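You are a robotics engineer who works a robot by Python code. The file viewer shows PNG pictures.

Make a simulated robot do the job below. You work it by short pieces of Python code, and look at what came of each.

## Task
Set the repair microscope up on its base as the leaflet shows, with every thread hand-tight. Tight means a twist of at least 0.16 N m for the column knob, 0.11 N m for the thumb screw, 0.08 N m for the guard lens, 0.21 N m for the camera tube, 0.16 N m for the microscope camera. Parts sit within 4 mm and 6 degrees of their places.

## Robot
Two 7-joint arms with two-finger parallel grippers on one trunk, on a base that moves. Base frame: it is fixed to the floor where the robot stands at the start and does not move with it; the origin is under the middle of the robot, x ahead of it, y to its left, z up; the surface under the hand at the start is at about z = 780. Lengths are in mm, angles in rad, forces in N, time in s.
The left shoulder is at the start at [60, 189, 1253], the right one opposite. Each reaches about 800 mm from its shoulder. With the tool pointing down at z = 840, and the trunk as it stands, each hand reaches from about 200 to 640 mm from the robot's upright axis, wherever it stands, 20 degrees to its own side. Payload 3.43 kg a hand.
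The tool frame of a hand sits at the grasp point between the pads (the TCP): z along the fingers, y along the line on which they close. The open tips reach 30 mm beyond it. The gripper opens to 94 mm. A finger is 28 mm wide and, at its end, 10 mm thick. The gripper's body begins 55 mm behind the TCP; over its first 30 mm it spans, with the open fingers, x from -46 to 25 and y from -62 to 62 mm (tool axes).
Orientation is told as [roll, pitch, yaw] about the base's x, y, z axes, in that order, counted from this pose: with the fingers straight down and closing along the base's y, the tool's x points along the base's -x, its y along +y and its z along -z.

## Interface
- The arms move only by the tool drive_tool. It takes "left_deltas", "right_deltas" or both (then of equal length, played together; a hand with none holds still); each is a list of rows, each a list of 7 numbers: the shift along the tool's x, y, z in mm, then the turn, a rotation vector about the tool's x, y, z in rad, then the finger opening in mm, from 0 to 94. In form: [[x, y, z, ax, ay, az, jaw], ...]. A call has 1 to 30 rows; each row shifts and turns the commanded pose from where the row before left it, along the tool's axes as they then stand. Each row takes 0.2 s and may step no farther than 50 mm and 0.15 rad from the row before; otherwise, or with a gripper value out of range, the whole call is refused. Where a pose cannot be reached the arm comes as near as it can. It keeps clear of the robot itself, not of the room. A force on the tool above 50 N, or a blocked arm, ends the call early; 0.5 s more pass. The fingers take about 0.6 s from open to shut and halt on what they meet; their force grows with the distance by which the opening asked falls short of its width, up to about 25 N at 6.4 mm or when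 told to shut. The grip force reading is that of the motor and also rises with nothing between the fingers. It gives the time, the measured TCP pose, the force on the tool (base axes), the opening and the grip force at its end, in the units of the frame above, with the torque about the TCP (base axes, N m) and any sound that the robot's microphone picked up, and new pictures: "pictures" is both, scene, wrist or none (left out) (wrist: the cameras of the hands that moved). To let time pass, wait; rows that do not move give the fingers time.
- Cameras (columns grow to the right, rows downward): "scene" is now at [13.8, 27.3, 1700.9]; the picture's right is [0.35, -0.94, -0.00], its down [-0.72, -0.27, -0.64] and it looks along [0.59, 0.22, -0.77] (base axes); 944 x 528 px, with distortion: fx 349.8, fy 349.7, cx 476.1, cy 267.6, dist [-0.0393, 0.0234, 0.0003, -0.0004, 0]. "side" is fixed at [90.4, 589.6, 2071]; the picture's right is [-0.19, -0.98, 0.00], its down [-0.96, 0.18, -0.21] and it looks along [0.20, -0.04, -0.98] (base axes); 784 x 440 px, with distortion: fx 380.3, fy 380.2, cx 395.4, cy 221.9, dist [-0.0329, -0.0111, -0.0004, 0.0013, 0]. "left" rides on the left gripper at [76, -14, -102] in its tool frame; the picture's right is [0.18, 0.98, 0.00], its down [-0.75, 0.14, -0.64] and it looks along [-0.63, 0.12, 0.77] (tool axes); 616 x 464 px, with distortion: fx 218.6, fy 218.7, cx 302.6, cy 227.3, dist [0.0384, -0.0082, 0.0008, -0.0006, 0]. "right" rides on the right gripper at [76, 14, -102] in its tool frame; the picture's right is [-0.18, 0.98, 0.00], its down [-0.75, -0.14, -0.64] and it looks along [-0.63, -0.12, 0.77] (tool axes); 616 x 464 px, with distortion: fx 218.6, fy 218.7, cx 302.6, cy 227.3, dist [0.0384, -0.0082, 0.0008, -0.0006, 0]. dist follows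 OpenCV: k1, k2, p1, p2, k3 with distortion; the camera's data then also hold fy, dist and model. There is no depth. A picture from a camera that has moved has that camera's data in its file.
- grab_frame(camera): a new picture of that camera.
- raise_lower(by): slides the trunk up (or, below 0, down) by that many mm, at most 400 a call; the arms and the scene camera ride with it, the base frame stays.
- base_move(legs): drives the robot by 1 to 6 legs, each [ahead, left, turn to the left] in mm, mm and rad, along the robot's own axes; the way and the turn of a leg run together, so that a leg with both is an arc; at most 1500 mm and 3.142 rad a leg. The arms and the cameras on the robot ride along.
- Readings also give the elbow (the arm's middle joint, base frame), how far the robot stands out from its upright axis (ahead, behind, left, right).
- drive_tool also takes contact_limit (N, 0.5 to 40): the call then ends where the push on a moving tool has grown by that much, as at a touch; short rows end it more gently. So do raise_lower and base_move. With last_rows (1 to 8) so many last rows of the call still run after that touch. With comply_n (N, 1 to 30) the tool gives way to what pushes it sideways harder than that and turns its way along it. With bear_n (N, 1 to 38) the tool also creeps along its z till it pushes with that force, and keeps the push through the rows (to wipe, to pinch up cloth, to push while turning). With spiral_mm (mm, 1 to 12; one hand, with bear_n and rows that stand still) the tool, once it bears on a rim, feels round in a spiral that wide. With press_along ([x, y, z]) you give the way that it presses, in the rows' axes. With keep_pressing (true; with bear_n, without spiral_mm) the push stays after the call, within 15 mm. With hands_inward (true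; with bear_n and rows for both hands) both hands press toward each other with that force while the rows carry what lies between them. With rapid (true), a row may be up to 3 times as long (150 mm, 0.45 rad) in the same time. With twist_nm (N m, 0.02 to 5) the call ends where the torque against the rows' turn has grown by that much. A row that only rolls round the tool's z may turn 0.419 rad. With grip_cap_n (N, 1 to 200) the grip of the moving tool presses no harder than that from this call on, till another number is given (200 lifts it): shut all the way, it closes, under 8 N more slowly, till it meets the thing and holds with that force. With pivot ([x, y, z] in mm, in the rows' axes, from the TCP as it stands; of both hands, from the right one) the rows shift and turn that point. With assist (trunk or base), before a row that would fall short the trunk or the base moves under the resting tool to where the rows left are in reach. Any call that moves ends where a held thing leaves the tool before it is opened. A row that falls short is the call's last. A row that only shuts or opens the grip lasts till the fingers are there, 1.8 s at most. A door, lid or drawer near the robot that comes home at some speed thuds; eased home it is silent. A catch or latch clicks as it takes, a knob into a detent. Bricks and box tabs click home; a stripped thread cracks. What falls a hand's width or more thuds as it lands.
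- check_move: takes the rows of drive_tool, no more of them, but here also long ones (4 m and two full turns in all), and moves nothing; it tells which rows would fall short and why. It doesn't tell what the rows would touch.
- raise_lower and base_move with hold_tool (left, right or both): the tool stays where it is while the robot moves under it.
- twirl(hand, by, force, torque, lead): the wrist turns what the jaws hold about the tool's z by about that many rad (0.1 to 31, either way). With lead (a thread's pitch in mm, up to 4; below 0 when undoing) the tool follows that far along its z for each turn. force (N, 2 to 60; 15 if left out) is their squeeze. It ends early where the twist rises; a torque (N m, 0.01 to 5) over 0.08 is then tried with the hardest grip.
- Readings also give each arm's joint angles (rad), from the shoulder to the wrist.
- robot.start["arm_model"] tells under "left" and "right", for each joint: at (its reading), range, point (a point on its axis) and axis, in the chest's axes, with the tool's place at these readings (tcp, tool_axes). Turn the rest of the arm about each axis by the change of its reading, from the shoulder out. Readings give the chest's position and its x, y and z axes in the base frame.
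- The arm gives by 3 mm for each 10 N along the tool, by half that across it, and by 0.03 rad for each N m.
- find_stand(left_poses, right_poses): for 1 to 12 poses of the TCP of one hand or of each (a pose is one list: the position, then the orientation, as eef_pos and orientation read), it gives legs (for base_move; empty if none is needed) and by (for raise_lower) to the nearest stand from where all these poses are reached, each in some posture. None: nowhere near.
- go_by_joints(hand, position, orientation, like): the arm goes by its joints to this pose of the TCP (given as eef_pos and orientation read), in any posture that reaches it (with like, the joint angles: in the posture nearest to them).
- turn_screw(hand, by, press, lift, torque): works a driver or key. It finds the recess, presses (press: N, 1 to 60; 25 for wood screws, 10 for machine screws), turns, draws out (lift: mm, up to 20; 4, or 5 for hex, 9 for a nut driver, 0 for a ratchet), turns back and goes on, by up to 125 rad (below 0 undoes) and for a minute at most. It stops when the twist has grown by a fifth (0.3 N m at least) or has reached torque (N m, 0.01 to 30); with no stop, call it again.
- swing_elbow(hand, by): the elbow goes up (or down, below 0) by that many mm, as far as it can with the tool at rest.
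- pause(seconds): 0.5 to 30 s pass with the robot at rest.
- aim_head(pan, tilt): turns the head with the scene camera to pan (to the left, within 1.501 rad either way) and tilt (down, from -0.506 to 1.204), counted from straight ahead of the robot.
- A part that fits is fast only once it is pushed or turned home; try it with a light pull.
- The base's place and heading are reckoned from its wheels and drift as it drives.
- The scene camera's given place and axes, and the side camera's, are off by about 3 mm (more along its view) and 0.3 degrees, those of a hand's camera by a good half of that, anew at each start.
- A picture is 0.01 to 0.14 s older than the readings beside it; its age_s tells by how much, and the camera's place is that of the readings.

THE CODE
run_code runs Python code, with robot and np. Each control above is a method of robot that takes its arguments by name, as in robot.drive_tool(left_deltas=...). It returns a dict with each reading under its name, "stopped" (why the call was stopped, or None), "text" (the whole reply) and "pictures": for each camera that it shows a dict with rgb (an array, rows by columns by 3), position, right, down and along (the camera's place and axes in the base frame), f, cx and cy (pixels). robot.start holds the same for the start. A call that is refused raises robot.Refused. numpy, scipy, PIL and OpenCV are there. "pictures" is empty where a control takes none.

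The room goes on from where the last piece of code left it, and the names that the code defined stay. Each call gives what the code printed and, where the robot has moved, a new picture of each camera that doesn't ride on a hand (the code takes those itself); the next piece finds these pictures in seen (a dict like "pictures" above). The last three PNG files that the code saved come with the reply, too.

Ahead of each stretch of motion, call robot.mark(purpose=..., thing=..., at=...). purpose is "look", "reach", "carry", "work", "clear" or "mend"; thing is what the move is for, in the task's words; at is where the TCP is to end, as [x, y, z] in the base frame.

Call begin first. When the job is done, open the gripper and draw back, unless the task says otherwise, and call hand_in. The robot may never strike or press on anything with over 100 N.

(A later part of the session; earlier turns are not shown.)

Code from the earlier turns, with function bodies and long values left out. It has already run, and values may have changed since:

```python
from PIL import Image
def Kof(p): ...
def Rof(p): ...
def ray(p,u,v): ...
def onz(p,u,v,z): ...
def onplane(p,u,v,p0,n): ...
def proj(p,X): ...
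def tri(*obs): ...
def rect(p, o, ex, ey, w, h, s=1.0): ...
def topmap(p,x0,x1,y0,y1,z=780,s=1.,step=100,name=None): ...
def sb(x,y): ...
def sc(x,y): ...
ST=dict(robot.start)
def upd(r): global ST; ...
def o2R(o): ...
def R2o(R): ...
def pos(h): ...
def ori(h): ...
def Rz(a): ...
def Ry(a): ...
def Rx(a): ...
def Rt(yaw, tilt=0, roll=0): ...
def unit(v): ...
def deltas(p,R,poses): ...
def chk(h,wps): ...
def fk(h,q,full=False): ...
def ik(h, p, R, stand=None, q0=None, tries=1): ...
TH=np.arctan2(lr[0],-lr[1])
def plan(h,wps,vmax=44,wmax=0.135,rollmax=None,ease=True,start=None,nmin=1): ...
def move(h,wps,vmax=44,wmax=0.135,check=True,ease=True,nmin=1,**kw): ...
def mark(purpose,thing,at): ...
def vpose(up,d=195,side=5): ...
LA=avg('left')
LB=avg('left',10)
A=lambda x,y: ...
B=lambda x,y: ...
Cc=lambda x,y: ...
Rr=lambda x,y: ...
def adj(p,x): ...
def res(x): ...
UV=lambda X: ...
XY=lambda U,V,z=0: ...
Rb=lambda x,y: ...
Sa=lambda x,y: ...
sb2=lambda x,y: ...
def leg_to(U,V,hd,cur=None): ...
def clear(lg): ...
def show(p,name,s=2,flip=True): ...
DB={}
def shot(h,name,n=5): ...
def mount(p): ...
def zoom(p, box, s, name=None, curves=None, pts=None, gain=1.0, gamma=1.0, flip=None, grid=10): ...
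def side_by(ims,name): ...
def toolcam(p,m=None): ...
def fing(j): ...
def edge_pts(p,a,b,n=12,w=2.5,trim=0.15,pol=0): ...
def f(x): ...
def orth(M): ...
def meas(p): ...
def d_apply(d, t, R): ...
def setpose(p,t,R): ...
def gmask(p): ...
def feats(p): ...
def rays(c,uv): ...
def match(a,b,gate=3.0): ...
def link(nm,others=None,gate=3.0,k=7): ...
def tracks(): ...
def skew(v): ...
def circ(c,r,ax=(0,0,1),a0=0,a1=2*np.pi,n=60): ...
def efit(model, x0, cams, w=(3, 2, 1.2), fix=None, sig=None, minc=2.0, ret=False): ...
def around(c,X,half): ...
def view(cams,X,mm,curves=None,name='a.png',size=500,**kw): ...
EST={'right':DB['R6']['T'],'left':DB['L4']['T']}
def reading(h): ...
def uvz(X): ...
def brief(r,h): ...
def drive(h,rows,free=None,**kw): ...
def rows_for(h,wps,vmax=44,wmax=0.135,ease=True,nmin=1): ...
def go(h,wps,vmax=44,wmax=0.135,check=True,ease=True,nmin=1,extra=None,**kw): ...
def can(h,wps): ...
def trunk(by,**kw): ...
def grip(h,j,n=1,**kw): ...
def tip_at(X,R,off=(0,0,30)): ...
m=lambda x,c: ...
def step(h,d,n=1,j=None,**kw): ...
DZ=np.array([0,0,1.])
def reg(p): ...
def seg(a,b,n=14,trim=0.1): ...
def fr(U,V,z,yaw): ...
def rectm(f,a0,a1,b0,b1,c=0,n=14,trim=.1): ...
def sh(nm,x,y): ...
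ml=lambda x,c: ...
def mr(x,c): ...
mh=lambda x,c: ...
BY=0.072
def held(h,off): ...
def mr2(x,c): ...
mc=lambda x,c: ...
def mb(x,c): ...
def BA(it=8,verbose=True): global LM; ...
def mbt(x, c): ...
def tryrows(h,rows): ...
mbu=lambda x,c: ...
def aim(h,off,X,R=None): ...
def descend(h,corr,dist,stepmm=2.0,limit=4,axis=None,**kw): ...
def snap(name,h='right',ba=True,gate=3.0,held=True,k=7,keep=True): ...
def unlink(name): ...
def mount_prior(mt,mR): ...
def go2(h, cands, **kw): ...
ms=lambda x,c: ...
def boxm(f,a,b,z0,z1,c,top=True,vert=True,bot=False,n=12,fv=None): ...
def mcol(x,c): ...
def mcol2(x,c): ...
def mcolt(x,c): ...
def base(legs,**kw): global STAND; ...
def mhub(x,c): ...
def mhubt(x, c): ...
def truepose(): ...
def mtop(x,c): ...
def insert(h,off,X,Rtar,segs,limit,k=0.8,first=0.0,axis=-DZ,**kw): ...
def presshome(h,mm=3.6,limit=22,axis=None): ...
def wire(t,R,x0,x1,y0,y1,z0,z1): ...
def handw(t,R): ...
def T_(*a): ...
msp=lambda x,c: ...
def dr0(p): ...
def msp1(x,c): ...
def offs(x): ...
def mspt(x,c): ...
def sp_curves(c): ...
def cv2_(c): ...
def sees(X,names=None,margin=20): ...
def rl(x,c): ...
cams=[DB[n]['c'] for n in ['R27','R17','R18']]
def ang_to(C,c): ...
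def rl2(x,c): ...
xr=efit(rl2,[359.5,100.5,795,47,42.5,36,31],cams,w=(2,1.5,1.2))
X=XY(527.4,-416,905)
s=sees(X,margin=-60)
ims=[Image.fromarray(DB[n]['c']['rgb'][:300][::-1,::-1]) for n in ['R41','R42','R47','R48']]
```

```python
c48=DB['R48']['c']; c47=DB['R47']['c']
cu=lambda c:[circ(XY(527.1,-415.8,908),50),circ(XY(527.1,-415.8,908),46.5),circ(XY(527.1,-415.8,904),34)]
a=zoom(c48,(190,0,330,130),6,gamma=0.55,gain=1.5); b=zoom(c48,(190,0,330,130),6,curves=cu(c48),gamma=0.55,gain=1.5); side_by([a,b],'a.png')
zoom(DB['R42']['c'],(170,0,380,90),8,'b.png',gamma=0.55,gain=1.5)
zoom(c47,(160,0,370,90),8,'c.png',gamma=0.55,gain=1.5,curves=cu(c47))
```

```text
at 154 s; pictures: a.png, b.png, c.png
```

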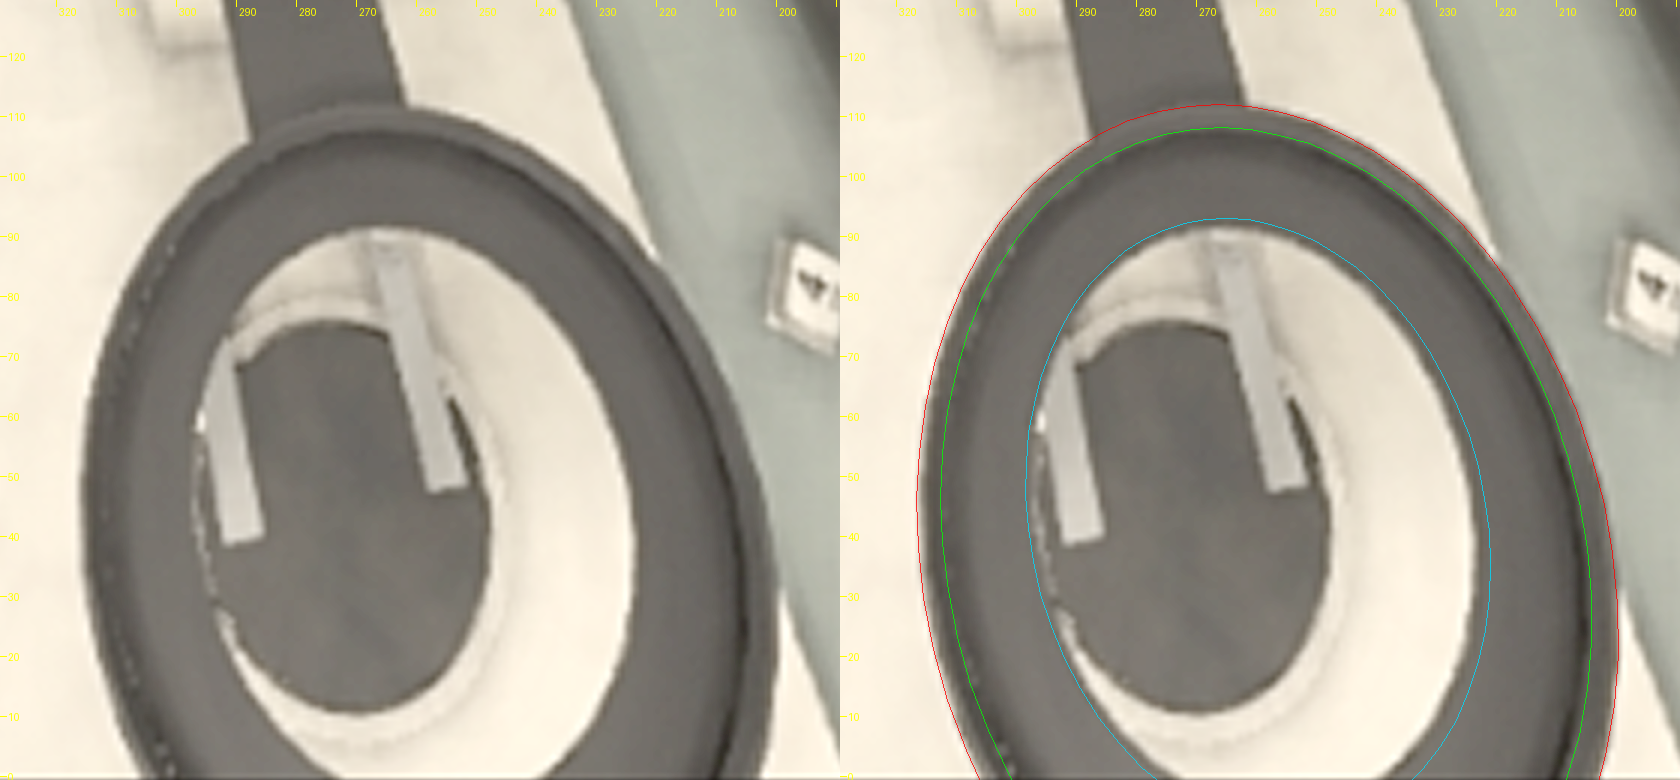

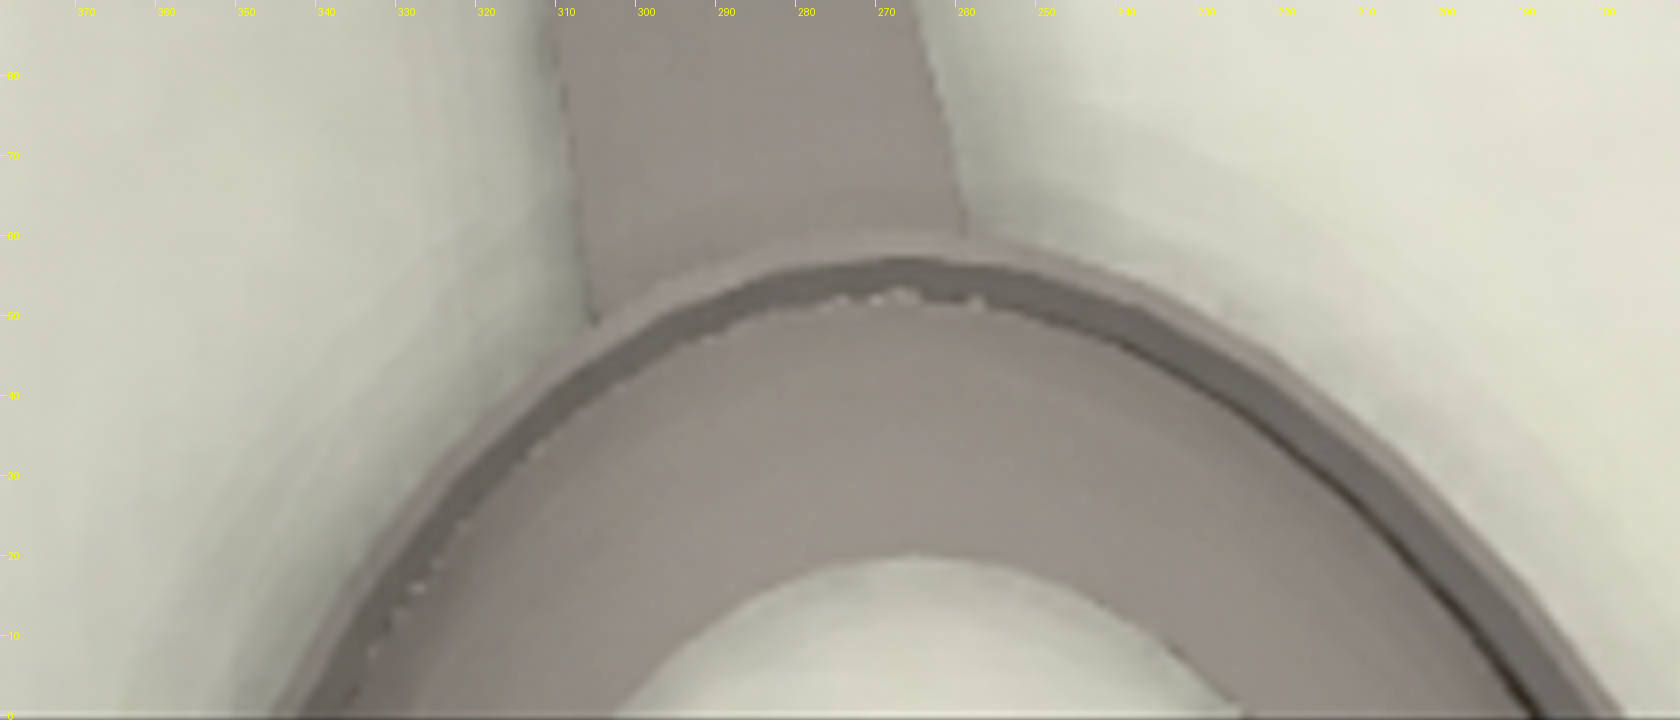

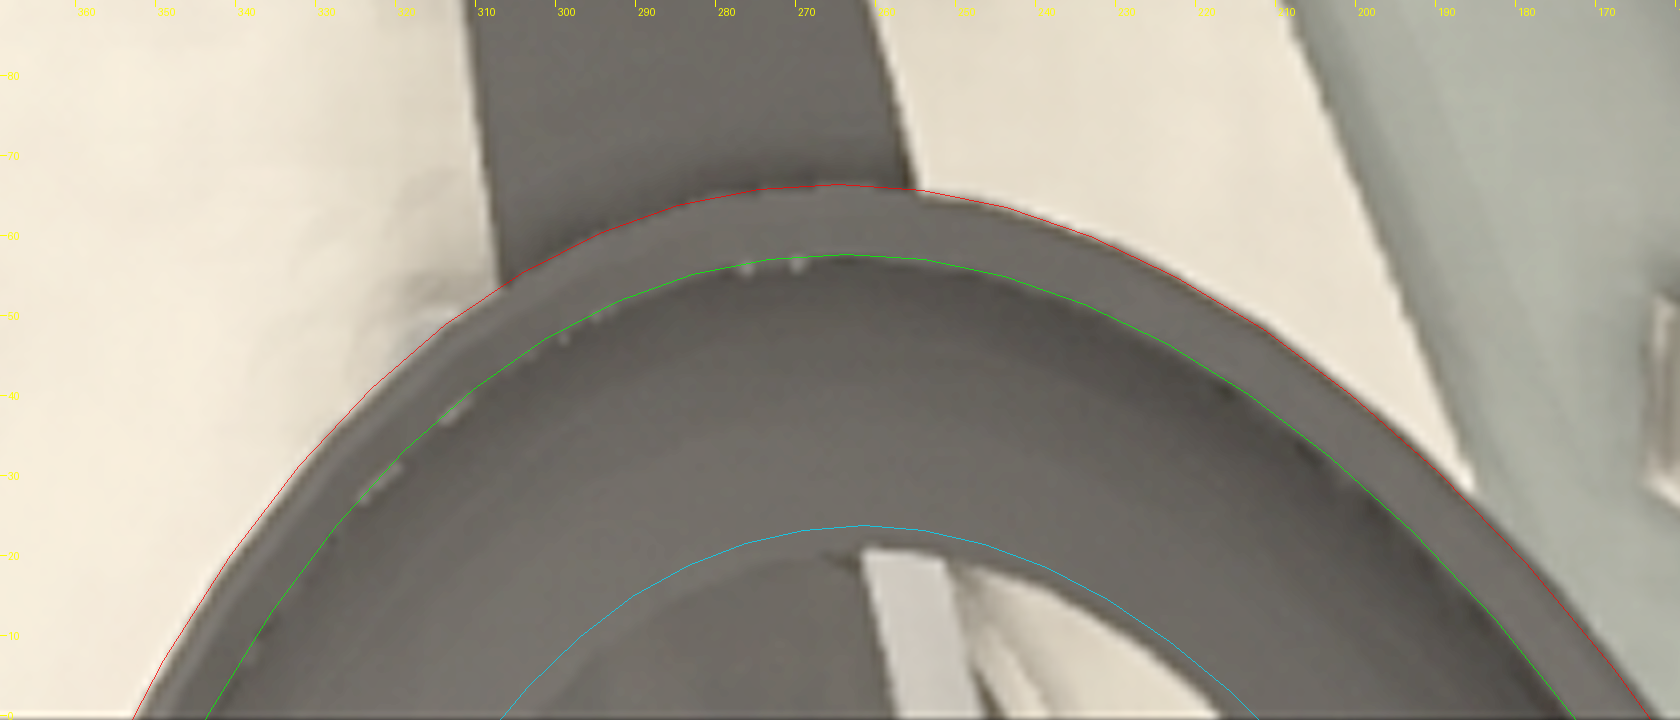

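```python
RL=XY(357.9,98.7,796.9)
t0,R0_=EST['right']
for tilt in (0,0.1,-0.1):
  for yaw in (0,0.3):
    Rg=Rt(TH+yaw,tilt); P=RL-Rz(TH+yaw)@[0,36.8,0]+[0,0,21.5]
    print(tilt,yaw,uvz(P),end=' ')
    can('right',[(t0+XY(-30,0,60),R0_),(XY(420,-150,1010),Rt(TH+yaw,0.15)),(P+[0,0,50],Rg),(P,Rg)])
```

```text
0 0 [357.9  61.9 818.4] right hand would fall short: row 3, 4 (row 3: joint 3, 5, 7 at its end (1 is at the shoulder); short by 263.0 mm and 0.14 rad; another posture of the arm reaches the last pose; with assist the robot looks for a place from which the rows are in reach)
0 0.3 [368.775  63.544 818.4  ] right hand would fall short: row 3, 4 (row 3: joint 3, 7 at its end (1 is at the shoulder); short by 251.0 mm and 0.14 rad; another posture of the arm reaches the last pose; with assist the robot looks for a place from which the rows are in reach)
0.1 0 [357.9  61.9 818.4] right hand would fall short: row 3, 4 (row 3: joint 3, 5, 7 at its end (1 is at the shoulder); short by 263.0 mm and 0.052 rad; the last pose is in reach with the trunk moved by -400.0 mm; with assist the robot looks for a place from which the rows are in reach)
0.1 0.3 [368.775  63.544 818.4  ] right hand would fall short: row 3, 4 (row 3: joint 3, 7 at its end (1 is at the shoulder); short by 258.0 mm and 0.035 rad; another posture of the arm reaches the last pose; with assist the robot looks for a place from which the rows are in reach)
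-0.1 0 [357.9  61.9 818.4] right hand would fall short: row 3 (row 3: joint 3, 5, 7 at its end (1 is at the shoulder); short by 263.0 mm and 0.244 rad; another posture of the arm reaches the last pose; with assist the robot looks for a place from which the rows are in reach)
-0.1 0.3 [368.775  63.544 818.4  ] right hand would fall short: row 3 (row 3: joint 3, 7 at its end (1 is at the shoulder); short by 251.0 mm and 0.244 rad; another posture of the arm reaches the last pose; with assist the robot looks for a place from which the rows are in reach)
at 154 s; pictures: scene, side
```

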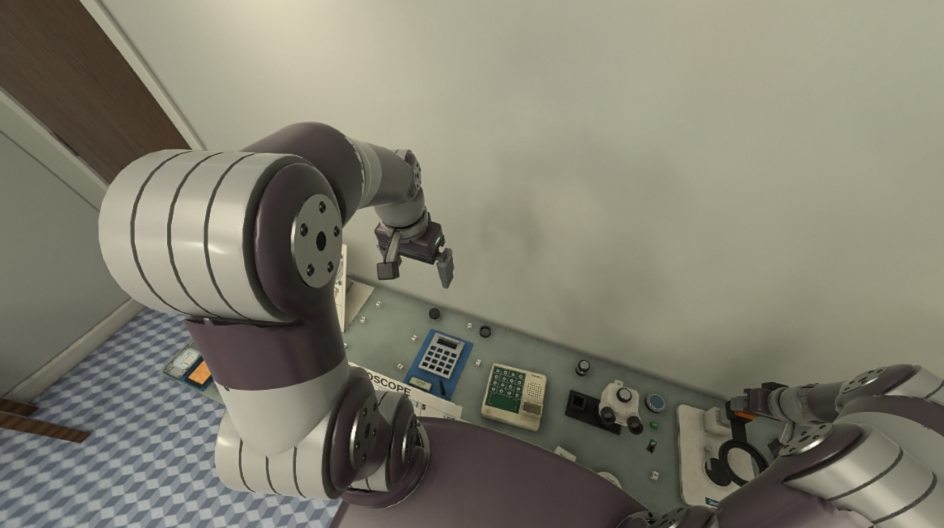

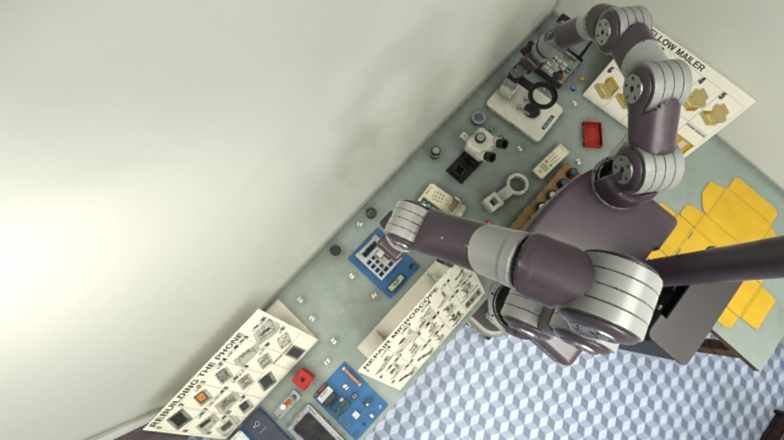

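```python
print(robot.start['arm_model']['right'])
for n in ['R5','R6','R17','R18','R27','R32','R33','R39','R41','R48','R49']:
    p=DB[n]; print(n,uvz(p['T'][0]),R2o(p['T'][1])-[0,0,TH],[k for k in p.keys()] if n=='R5' else '')
```

```text
{'at': [-0.28606, 0.21433, 0.43441, 2.14187, -0.00035, 0.35064, 0.28623], 'range': [[-2.25147, 2.25147], [-0.31416, 2.70526], [-0.45379, 1.65806], [0.03491, 2.56563], [-2.86234, 2.86234], [-2.00713, 0.95993], [-3.00197, 3.00197]], 'point': [[58.5, -189.0, -99.5], [58.4, -189.0, 0.5], [90.6, -179.5, 155.6], [209.0, -144.7, 261.3], [268.9, -127.1, 192.1], [329.7, -109.2, 19.4], [329.9, -109.2, -50.6]], 'axis': [[0.0013, 0.0001, -1.0], [-0.2821, 0.9594, -0.0002], [-0.2821, 0.9594, -0.0002], [-0.2821, 0.9594, -0.0002], [0.331, 0.0971, -0.9386], [-0.2824, 0.9593, -0.0003], [0.0015, 0.0001, -1.0]], 'slides': [False, False, False, False, False, False, False], 'tcp': [330.1, -109.2, -185.6], 'tool_axes': [[-1.0, 0.0, -0.0015], [0.0, 1.0, 0.0001], [0.0015, 0.0001, -1.0]]}
R5 [628.653  95.167 987.79 ] [ 0.005 -0.003 -0.001] ['position', 'right', 'down', 'along', 'f', 'cx', 'cy', 'fy', 'dist', 'model', 'age_s', 'rgb', 'tp', 'tR', 'jaw', 'cam', 'name', 'stand', 'M', 'T', 'c', 'uv', 'de', 'ks', 'nn', 'sig']
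R6 [628.133  94.899 918.741] [ 0.003 -0.004 -0.001] 
R17 [323.237 -53.261 914.537] [-0.002 -0.002 -0.001] 
R18 [296.426 -50.349 861.372] [-0.004 -0.     0.009] 
R27 [297.775 -14.916 859.525] [-0.004  0.001 -0.001] 
R32 [ 545.054  -70.428 1075.999] [ 0.001 -0.003  0.007] 
R33 [568.75  -55.52  990.256] [0.001 0.002 0.001] 
R39 [ 622.742 -401.722 1058.248] [ 0.002 -0.001  0.074] 
R41 [524.456 550.122 927.095] [ 0.004 -0.002 -3.142] 
R48 [ 598.491 -385.094 1060.964] [0.    0.002 0.075] 
R49 [ 680.682 -176.664  854.863] [-0.001 -0.3    1.554]
at 154 s; pictures: none, as the robot has not moved
```

```python
Rg=Rt(TH); P=RL-Rz(TH)@[0,36.8,0]+[0,0,21.5]
for w in ([(t0+XY(-25,0,55),Rt(TH+BY,0.2),52),(XY(560,-370,1035),Rt(TH,0),45),(XY(420,-130,1000),Rg,38),(P+[0,0,60],Rg,36)],
          [(t0+XY(-30,0,65),Rt(TH+BY,0.1),52),(XY(520,-350,1035),Rt(TH,0),45),(XY(420,-130,1000),Rg,38),(P+[0,0,60],Rg,36)]):
    rows=rows_for('right',w); print(len(rows),tryrows('right',rows))
print(can('right',[q[:2] for q in w]+[(P,Rg)]))
```

```text
16 every row is in reach
16 every row is in reach
every row is in reach
True
at 154 s; pictures: scene, side
```

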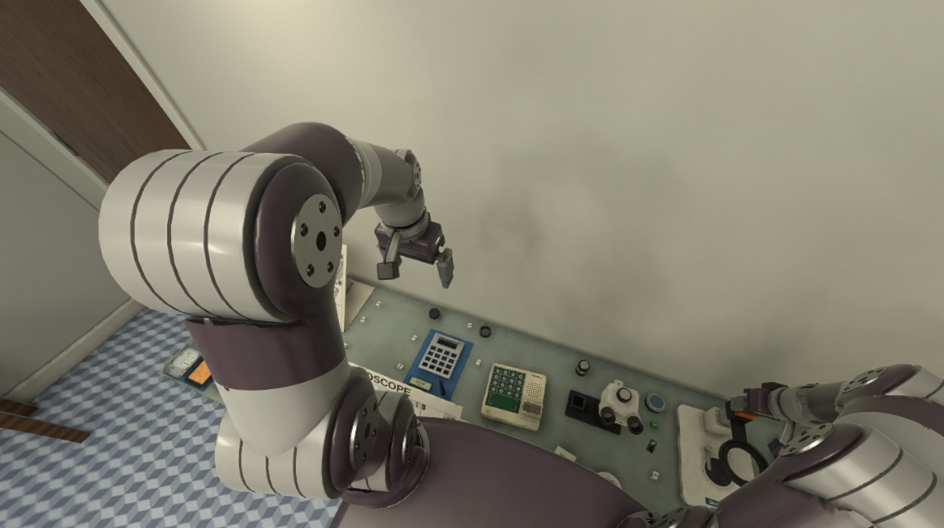

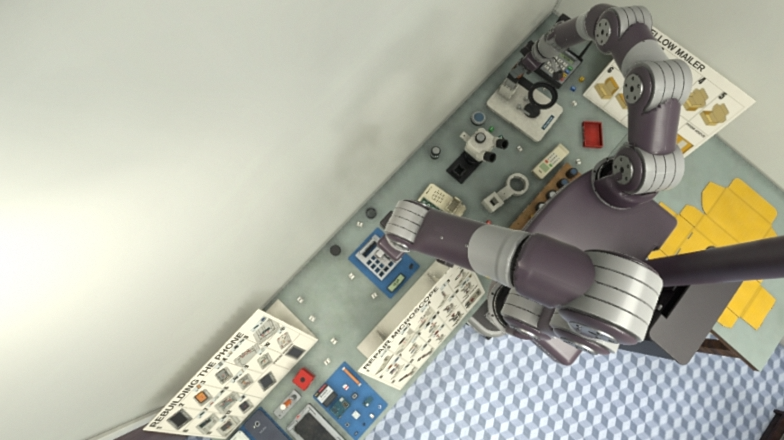

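```python
mark('work','orange spacer',EST['right'][0])
j=22; d=EST['right'][1].T@(-DZ)
r=drive('right',[[*(d*2.0),0,0,0,j]]*2+[[0,0,0,0,0,0,j]]*2,contact_limit=20)
print(r['text'][-400:])
mark('clear','orange spacer',t0+XY(-25,0,55))
r=drive('right',[[*(-d*6),0,0,0,j],[0,0,0,0,0,0,52]])
EST['right']=reading('right')
mark('reach','ring light',P)
w=[(t0+XY(-25,0,58),Rt(TH+BY,0.2),52),(XY(560,-375,1040),Rt(TH,0),45),(XY(420,-130,1000),Rg,38),(P+[0,0,55],Rg,36)]
r=go('right',w)
c=snap('R55',held=False); show(DB['R55'],'a.png',2.5)
```

```text
right t 154.6 uvz [ 635.3 -408.   967.9] ori [-0.003 -0.303  0.071] F [ 1.4 -0.  12.3] T [ 0.19 -0.04  0.01] w 34.8 g 25.2 q [ 0.7   1.    0.61  1.05  0.68  0.33 -1.38] chest 1339.4 
   >> stops so far: 1, the hardest at 74 N
9.0, 1384.4]
right joints allow a turn about the tool's z of: [4.538, -1.92]
trunk travel left (down, up): [-911.0, 79.0]
robot x, y, heading: [92.2, 147.1, 0.65]
stands out: [491.0, 254.0, 324.0, 525.0]
chest position: [91.9, 148.5, 1339.4]
chest axes: [[0.7967, 0.6043, -0.0005], [-0.6043, 0.7967, -0.0003], [0.0002, 0.0005, 1.0]]
head pan, tilt: [0.361, 0.881]
stops so far: 1, the hardest at 74 N
right t 155.4 uvz [ 635.1 -406.9  966.1] ori [-0.001 -0.294  0.07 ] F [-0.3 -0.1 -0.2] T [-0.    0.03  0.02] w 51.8 g 0.1 q [ 0.7   0.99  0.61  1.06  0.66  0.33 -1.36] chest 1337.8 
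   >> stops so far: 1, the hardest at 74 N
right t 160.0 uvz [357.1  57.9 872.6] ori [-0.006 -0.001  0.001] F [-0.2 -0.3  0.1] T [-0.04 -0.02  0.01] w 36.2 g 0.0 q [-0.95  1.    0.86  1.58  0.01 -0.3   0.96] chest 1339.9 
   >> stops so far: 1, the hardest at 74 N
   read-pred [-0.8 -4.  -0.8] [-6. -1.  1.]
R55 {'R27': 3, 'R17': 15, 'R18': 3, 'R19': 2, 'R20': 3, 'R4': 5, 'R6': 0}
BA 36 pics 2776 pts med px 0.15 mount [ 71.849  12.862 -98.765] [-0.269 -2.627 -2.921] drift {3: array([5.63 , 0.446, 5.363])}
   R55 inl 25 true-read [ 0.4  0.2  0.  -0.7 -0.4 -1. ]
   est [357.64  59.03 872.29] [-0.004 -0.002  0.001]
at 160 s; pictures: scene, side, a.png
```

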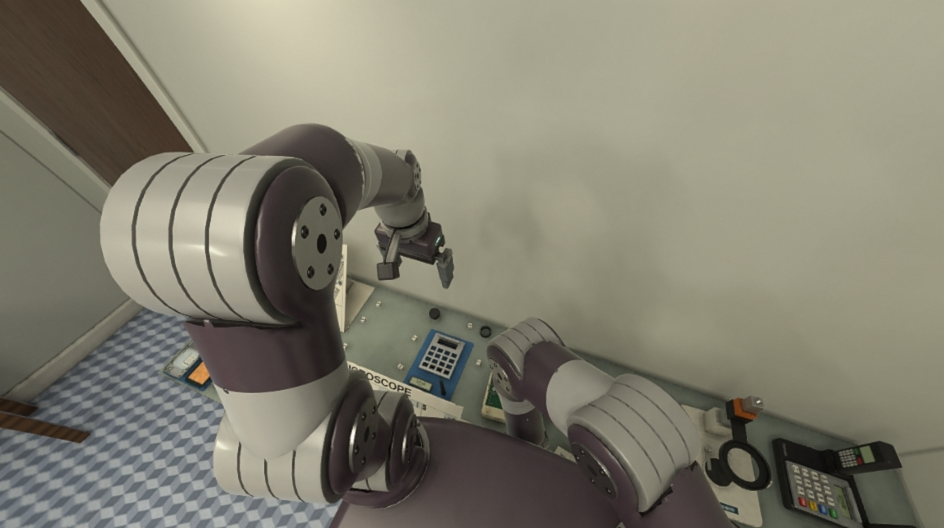

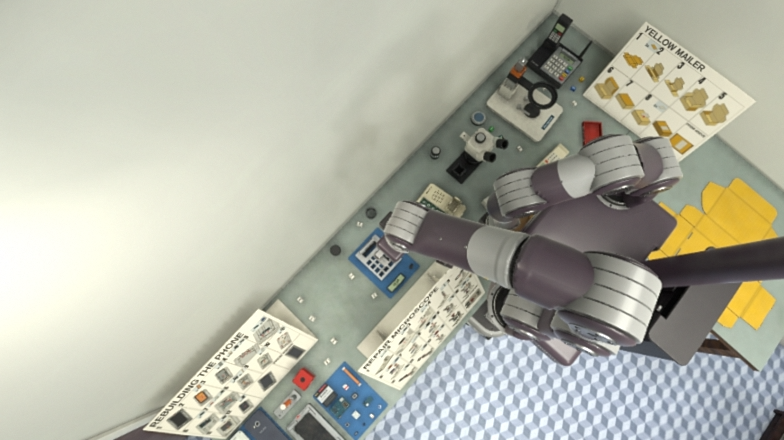

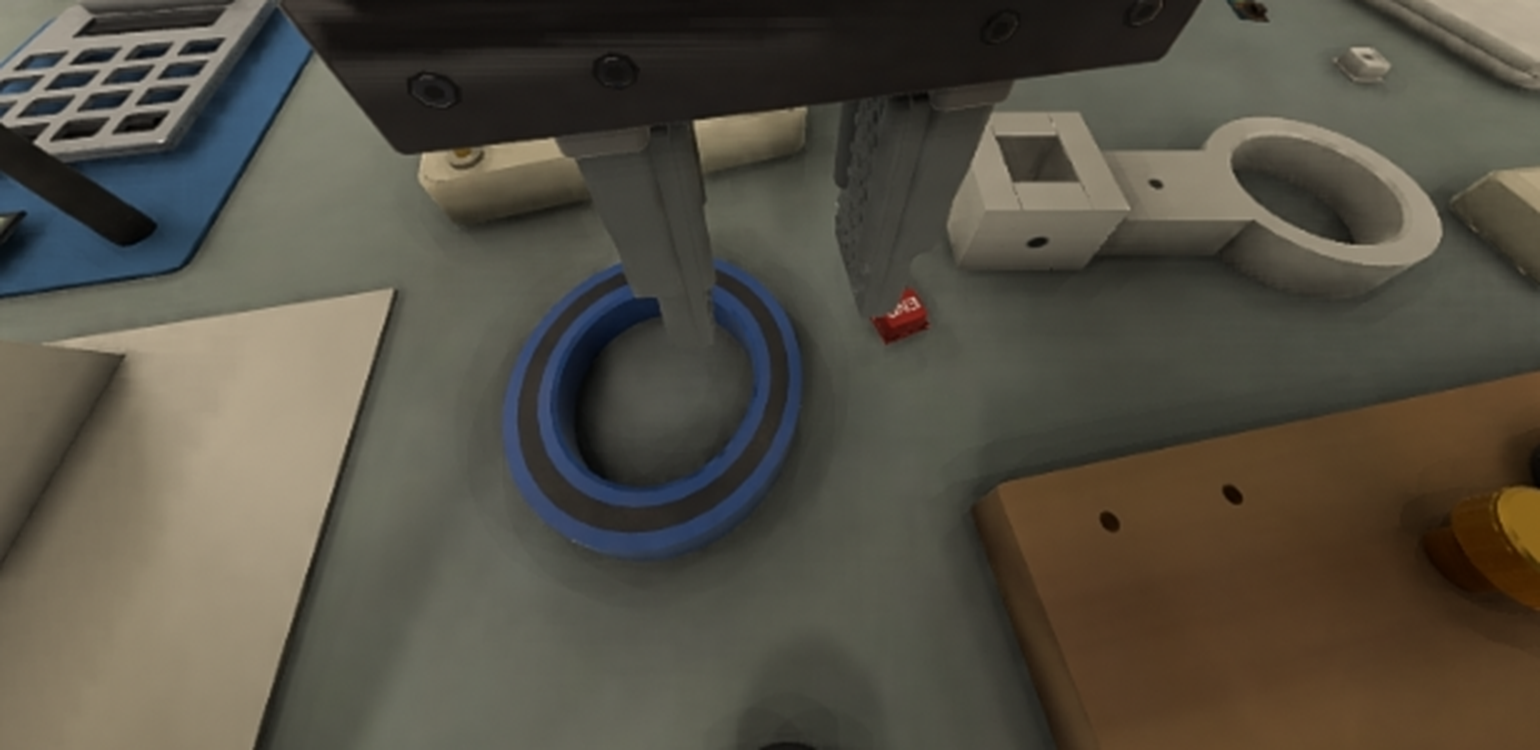

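```python
def rl3(x,c):
    C=XY(x[0],x[1],x[2]); a=np.pi
    return [circ(C,41.85,a0=a-2.3,a1=a+2.2,n=50),circ(C,36.0,a0=a-2.3,a1=a+2.2,n=50),circ(C,46,a0=a-2.3,a1=a-.6,n=20)]
x=efit(rl3,[357.9,98.7,796.9],[c],w=(2.5,1.5,1.2),fix=[2])
RL=XY(*x); P=RL-Rz(TH)@[0,36.8,0]+[0,0,21.5]
r=go('right',[(P+[0,0,22],Rg,36)],vmax=25)
r=insert('right',[0,0,0],P,Rg,[(5,22/5)],5)
c=snap('R56',ba=False); x2=efit(rl3,x,[c],w=(2.5,1.5,1.2),fix=[2]); show(DB['R56'],'a.png',2.5)
```

```text
fit [357.135  98.893 796.9  ] n 120 med 0.09
right t 161.0 uvz [357.4  63.5 839.1] ori [ 0.001  0.002 -0.001] F [0.3 0.1 0.2] T [0.   0.   0.01] w 36.2 g 0.1 q [-0.96  1.13  0.84  1.47 -0.01 -0.3   0.98] chest 1339.9 
   >> stops so far: 1, the hardest at 74 N
   read-pred [ 0.2  1.4 -1.3] [ 1.  2. -1.]
   corr [-0.059 -0.35   0.   ] [ 0.    -0.001  0.   ]
right t 162.5 uvz [357.1  63.5 817.8] ori [ 0.003  0.002 -0.001] F [0.1 0.2 0.7] T [-0.   -0.04  0.  ] w 36.2 g 0.0 q [-0.96  1.21  0.83  1.39 -0.01 -0.29  0.98] chest 1339.9 
   >> stops so far: 1, the hardest at 74 N
   read-pred [-0.1  1.3 -0.3] [ 3.  2. -1.]
   est [357.13  62.49 818.01] [ 0.001  0.001 -0.   ]
   fit [356.677  98.424 796.9  ] n 120 med 0.12
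at 163 s; pictures: scene, side, a.png
```

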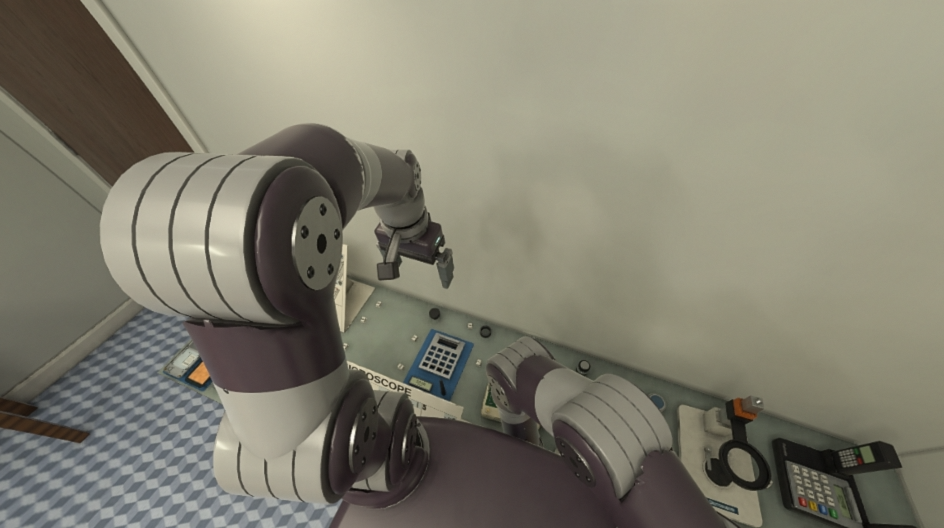

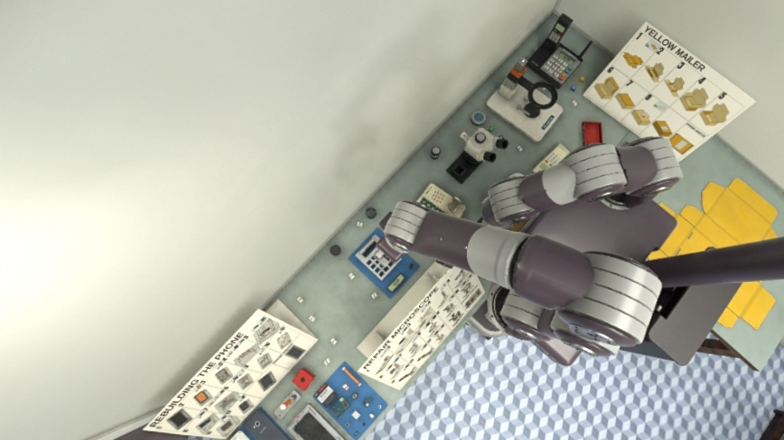

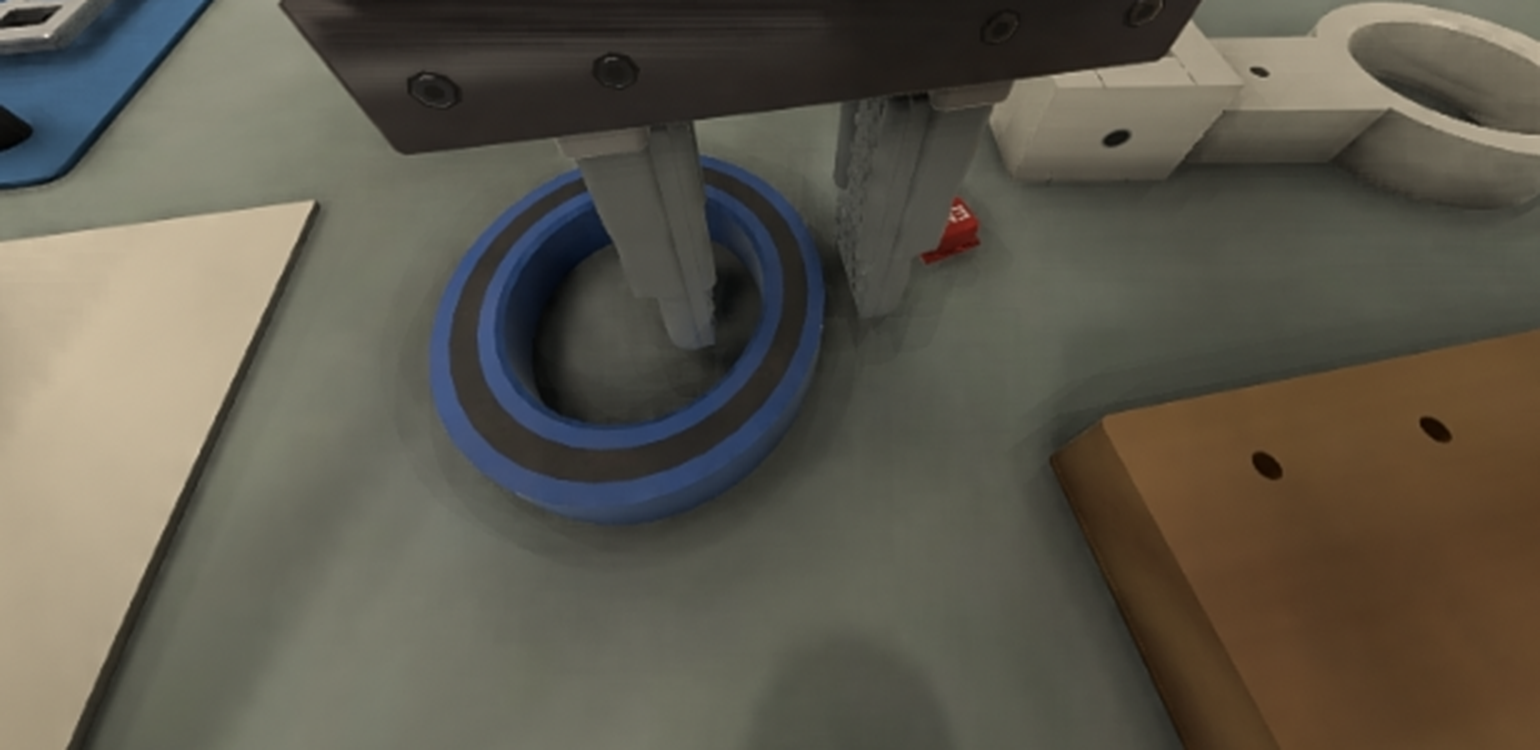

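```python
r=drive('right',[[0,0,0,0,0,0,6]])
RC=XY(527.1,-416.0,0)
Pp=RC-Rz(TH)@[0,36.8,0]+[0,0,904+41.5]
mark('carry','ring light',Pp)
t=EST['right'][0]
if 12<ST['right_width']<22:
    r=go('right',[(t+XY(5,-5,70),Rg,6),(XY(410,-110,985),Rg,6),(XY(470,-380,1000),Rg,6),(Pp+[0,0,24],Rg,6)])
    c=snap('R57'); show(DB['R57'],'a.png',2.5)
```

```text
right t 163.1 uvz [356.8  63.3 817.8] ori [ 0.001  0.002 -0.001] F [-0.1 -0.1  0.4] T [ 0.02 -0.01  0.01] w 16.4 g 25.2 q [-0.96  1.21  0.83  1.39 -0.01 -0.29  0.98] chest 1339.9 
   >> stops so far: 1, the hardest at 74 N
   read-pred [-0.4  0.8 -0.2] [ 0.  2. -1.]
right t 167.3 uvz [ 528.3 -451.4  969.9] ori [0.003 0.    0.001] F [ 0.8  0.  -0.4] T [-0.02  0.    0.02] w 16.3 g 24.9 q [ 0.84  1.06  0.35  1.32  0.    0.41 -0.82] chest 1341.8 
   >> stops so far: 1, the hardest at 74 N
   read-pred [1.2 1.4 0.4] [3. 0. 1.]
R57 {'R16': 119, 'R10': 107, 'R9': 49, 'R31': 140, 'R26': 107, 'R21': 92, 'R29': 51}
BA 37 pics 2827 pts med px 0.15 mount [ 71.832  12.873 -98.783] [-0.243 -2.509 -2.797] drift {3: array([5.917, 0.325, 5.655])}
   R57 inl 246 true-read [ 0.5 -0.8 -0.4  1.   0.   0.2]
   est [ 529.48 -452.71  968.97] [ 0.002 -0.     0.   ]
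at 167 s; pictures: scene, side, a.png
```

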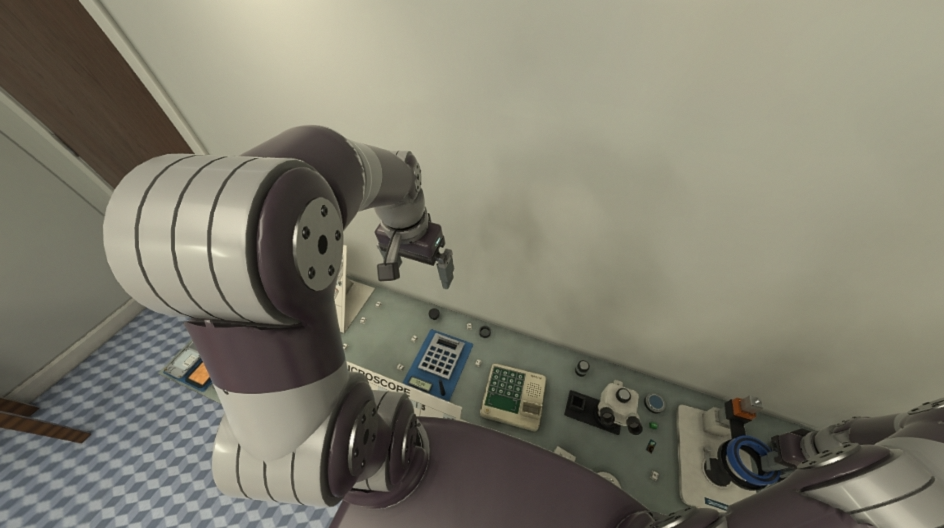

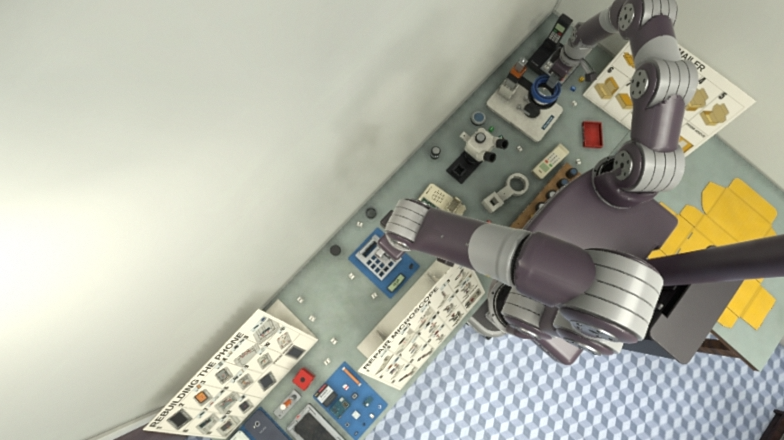

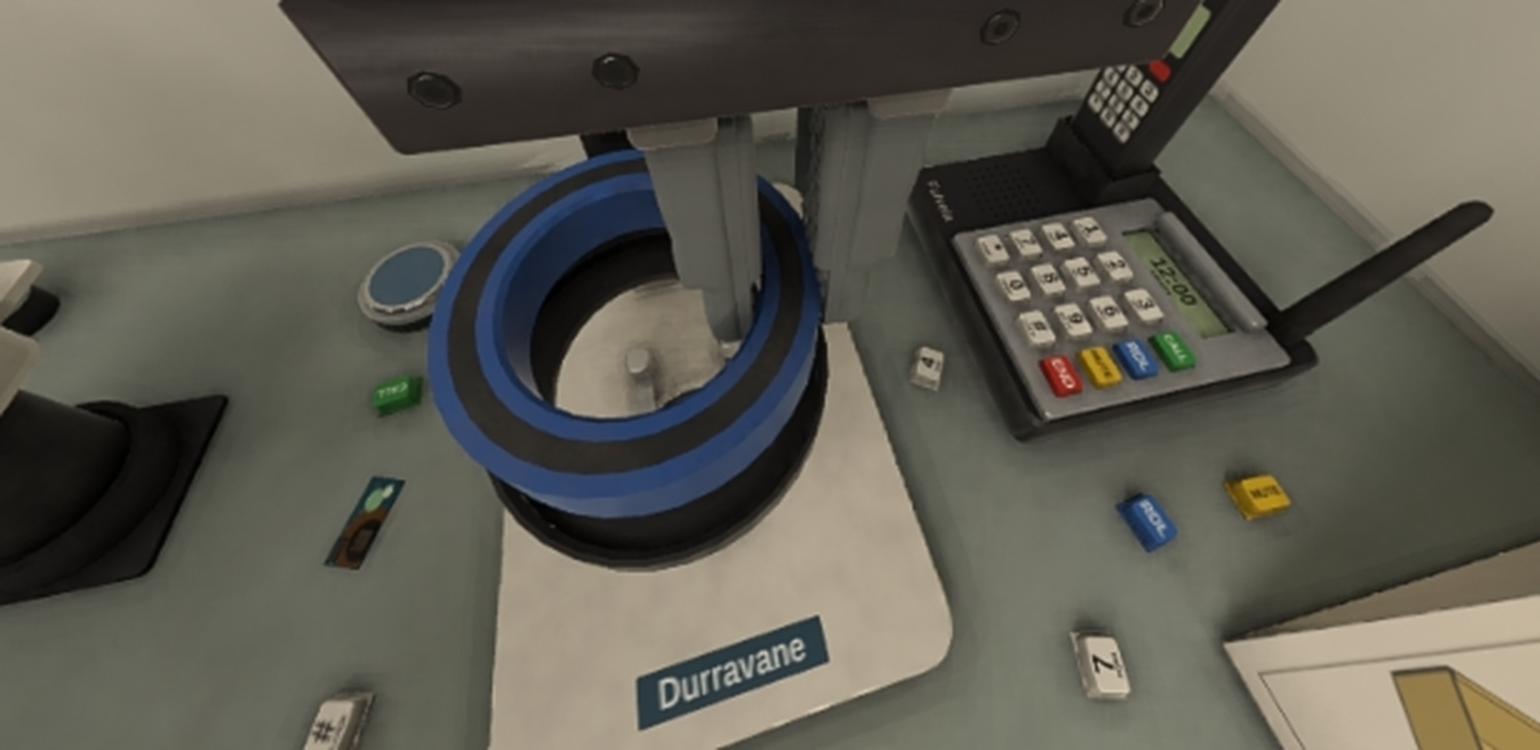

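```python
def rl4(x,c):
    C=XY(x[0],x[1],x[2]); ax=unit(DZ+XY(x[3],x[4],0)); a=np.pi
    return [circ(C,41.85,ax,a0=a-2.6,a1=a+1.9,n=60),circ(C,36.0,ax,a0=a-2.6,a1=a+1.9,n=60),circ(C,46,ax,a0=a-2.5,a1=a-.6,n=20),circ(C-20*ax,46,ax,a0=a-.3,a1=a+.9,n=20)]
t=EST['right'][0]; u=uvz(t)
x=efit(rl4,[u[0]+.5,u[1]+37,u[2]-21,0,0],[c],w=(3,2,1.2))
def br(x,cc):
    C=XY(x[0],x[1],x[2]); F=XY(x[0],x[1],x[4])
    if cc is c: return [circ(C,x[3],a0=np.pi-.6,a1=np.pi+1.3,n=40),circ(F,x[5],a0=-.1,a1=1.3,n=25)]
    if cc is c48: return [circ(C,x[3],a0=.35,a1=1.9,n=30),circ(C,x[3],a0=-1.8,a1=-.35,n=30),circ(F,x[5],a0=-2.0,a1=1.4,n=50)]
    return [circ(C,x[3],a0=.35,a1=.9,n=15),circ(C,x[3],a0=-.9,a1=-.3,n=15)]
c48=DB['R48']['c']; c47=DB['R47']['c']
xb=efit(br,[527.1,-416,908,49.5,904,32],[c,c48,c47],w=(3,2,1.2))
view([c],XY(527,-416,925),70,lambda cc:rl4(x,cc)+br(xb,cc),size=900,gamma=.6)
```

```text
fit [ 530.447 -416.19   948.456    0.       0.002] n 158 med 0.09
   fit [ 527.291 -415.911  909.065   49.755  898.35    33.139] n 192 med 0.11
at 167 s; pictures: a.png
```

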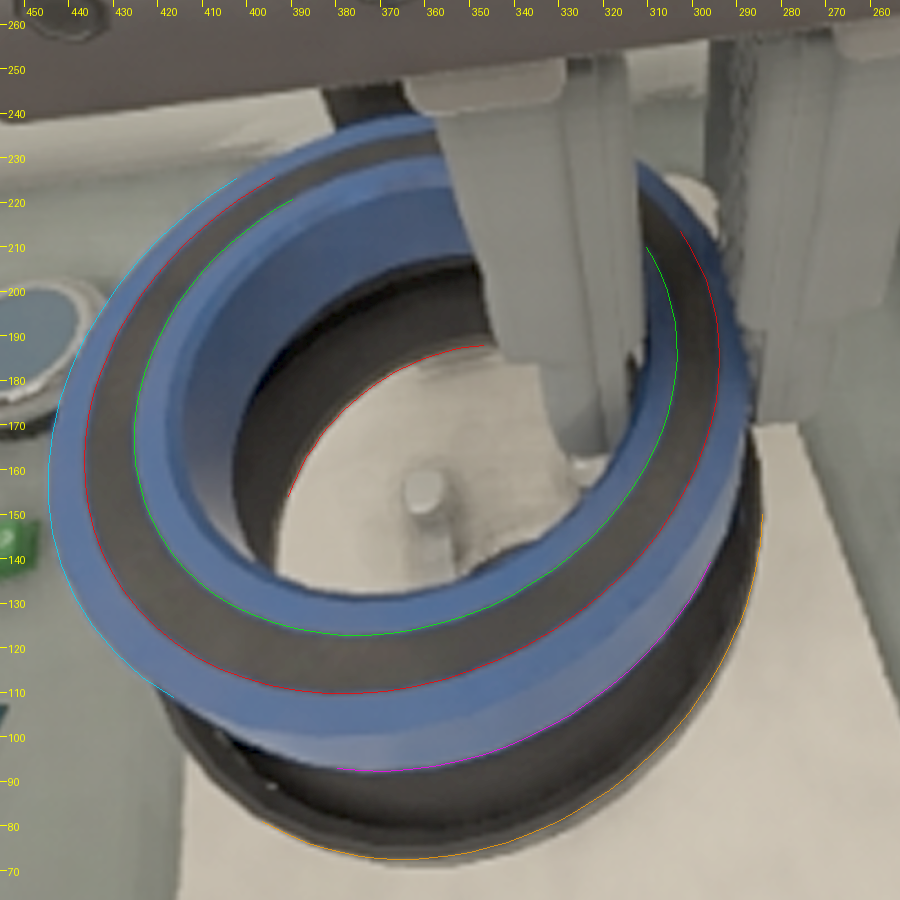

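```python
t,R=EST['right']; offR=R.T@(XY(x[0],x[1],x[2]-20)-t); print(offR)
RC=XY(527.3,-415.9,0)
r=insert('right',offR,RC,Rg,[(1,6),(10,1.6),(4,1.2)],5,first=8,k=0.85)
c=snap('R58',keep=False); u=uvz(held('right',offR)); print(u)
x=efit(rl4,[u[0],u[1],u[2]+20,0,0],[c],w=(2,1.2))
view([c],XY(527,-416,915),70,lambda cc:rl4(x,cc)+br(xb,cc)[:1],size=900,gamma=.6)
```

```text
[-0.961 36.431 40.597]
   corr [-3.147  0.29   0.   ] [-0.002 -0.001 -0.   ]
right t 170.7 uvz [ 525.2 -454.8  941.5] ori [ 0.004 -0.003  0.002] F [-0.2  1.  -0.3] T [-0.02  0.01 -0.03] w 16.3 g 25.2 q [ 0.85  1.14  0.35  1.26  0.02  0.39 -0.85] chest 1341.7 STOP stopped in row 14 (right hand): the force on the tool changed by as much as was asked; the commanded pose now lies on the row's line, as far along as the tool got
   >> stops so far: 1, the hardest at 74 N | stopped in row 14 (right hand): the force on the tool changed by as much as was asked; the commanded pose now lies on the row's line, as far along as the tool got
R58 {'R57': 273, 'R10': 100, 'R16': 110, 'R9': 56, 'R26': 142, 'R21': 101, 'R31': 144}
BA 38 pics 2914 pts med px 0.16 mount [ 71.85   12.884 -98.789] [-0.169 -2.576 -2.802] drift {3: array([5.912, 0.488, 5.562])}
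   R58 inl 313 true-read [ 0.4  0.7  0.2 -1.  -0.1  0.5]
   est [ 525.92 -453.79  941.88] [ 0.006 -0.004  0.   ]
[ 527.039 -417.117  901.511]
   fit [ 526.855 -417.239  921.807   -0.016   -0.006] n 145 med 0.10
at 171 s; pictures: scene, side, a.png
```

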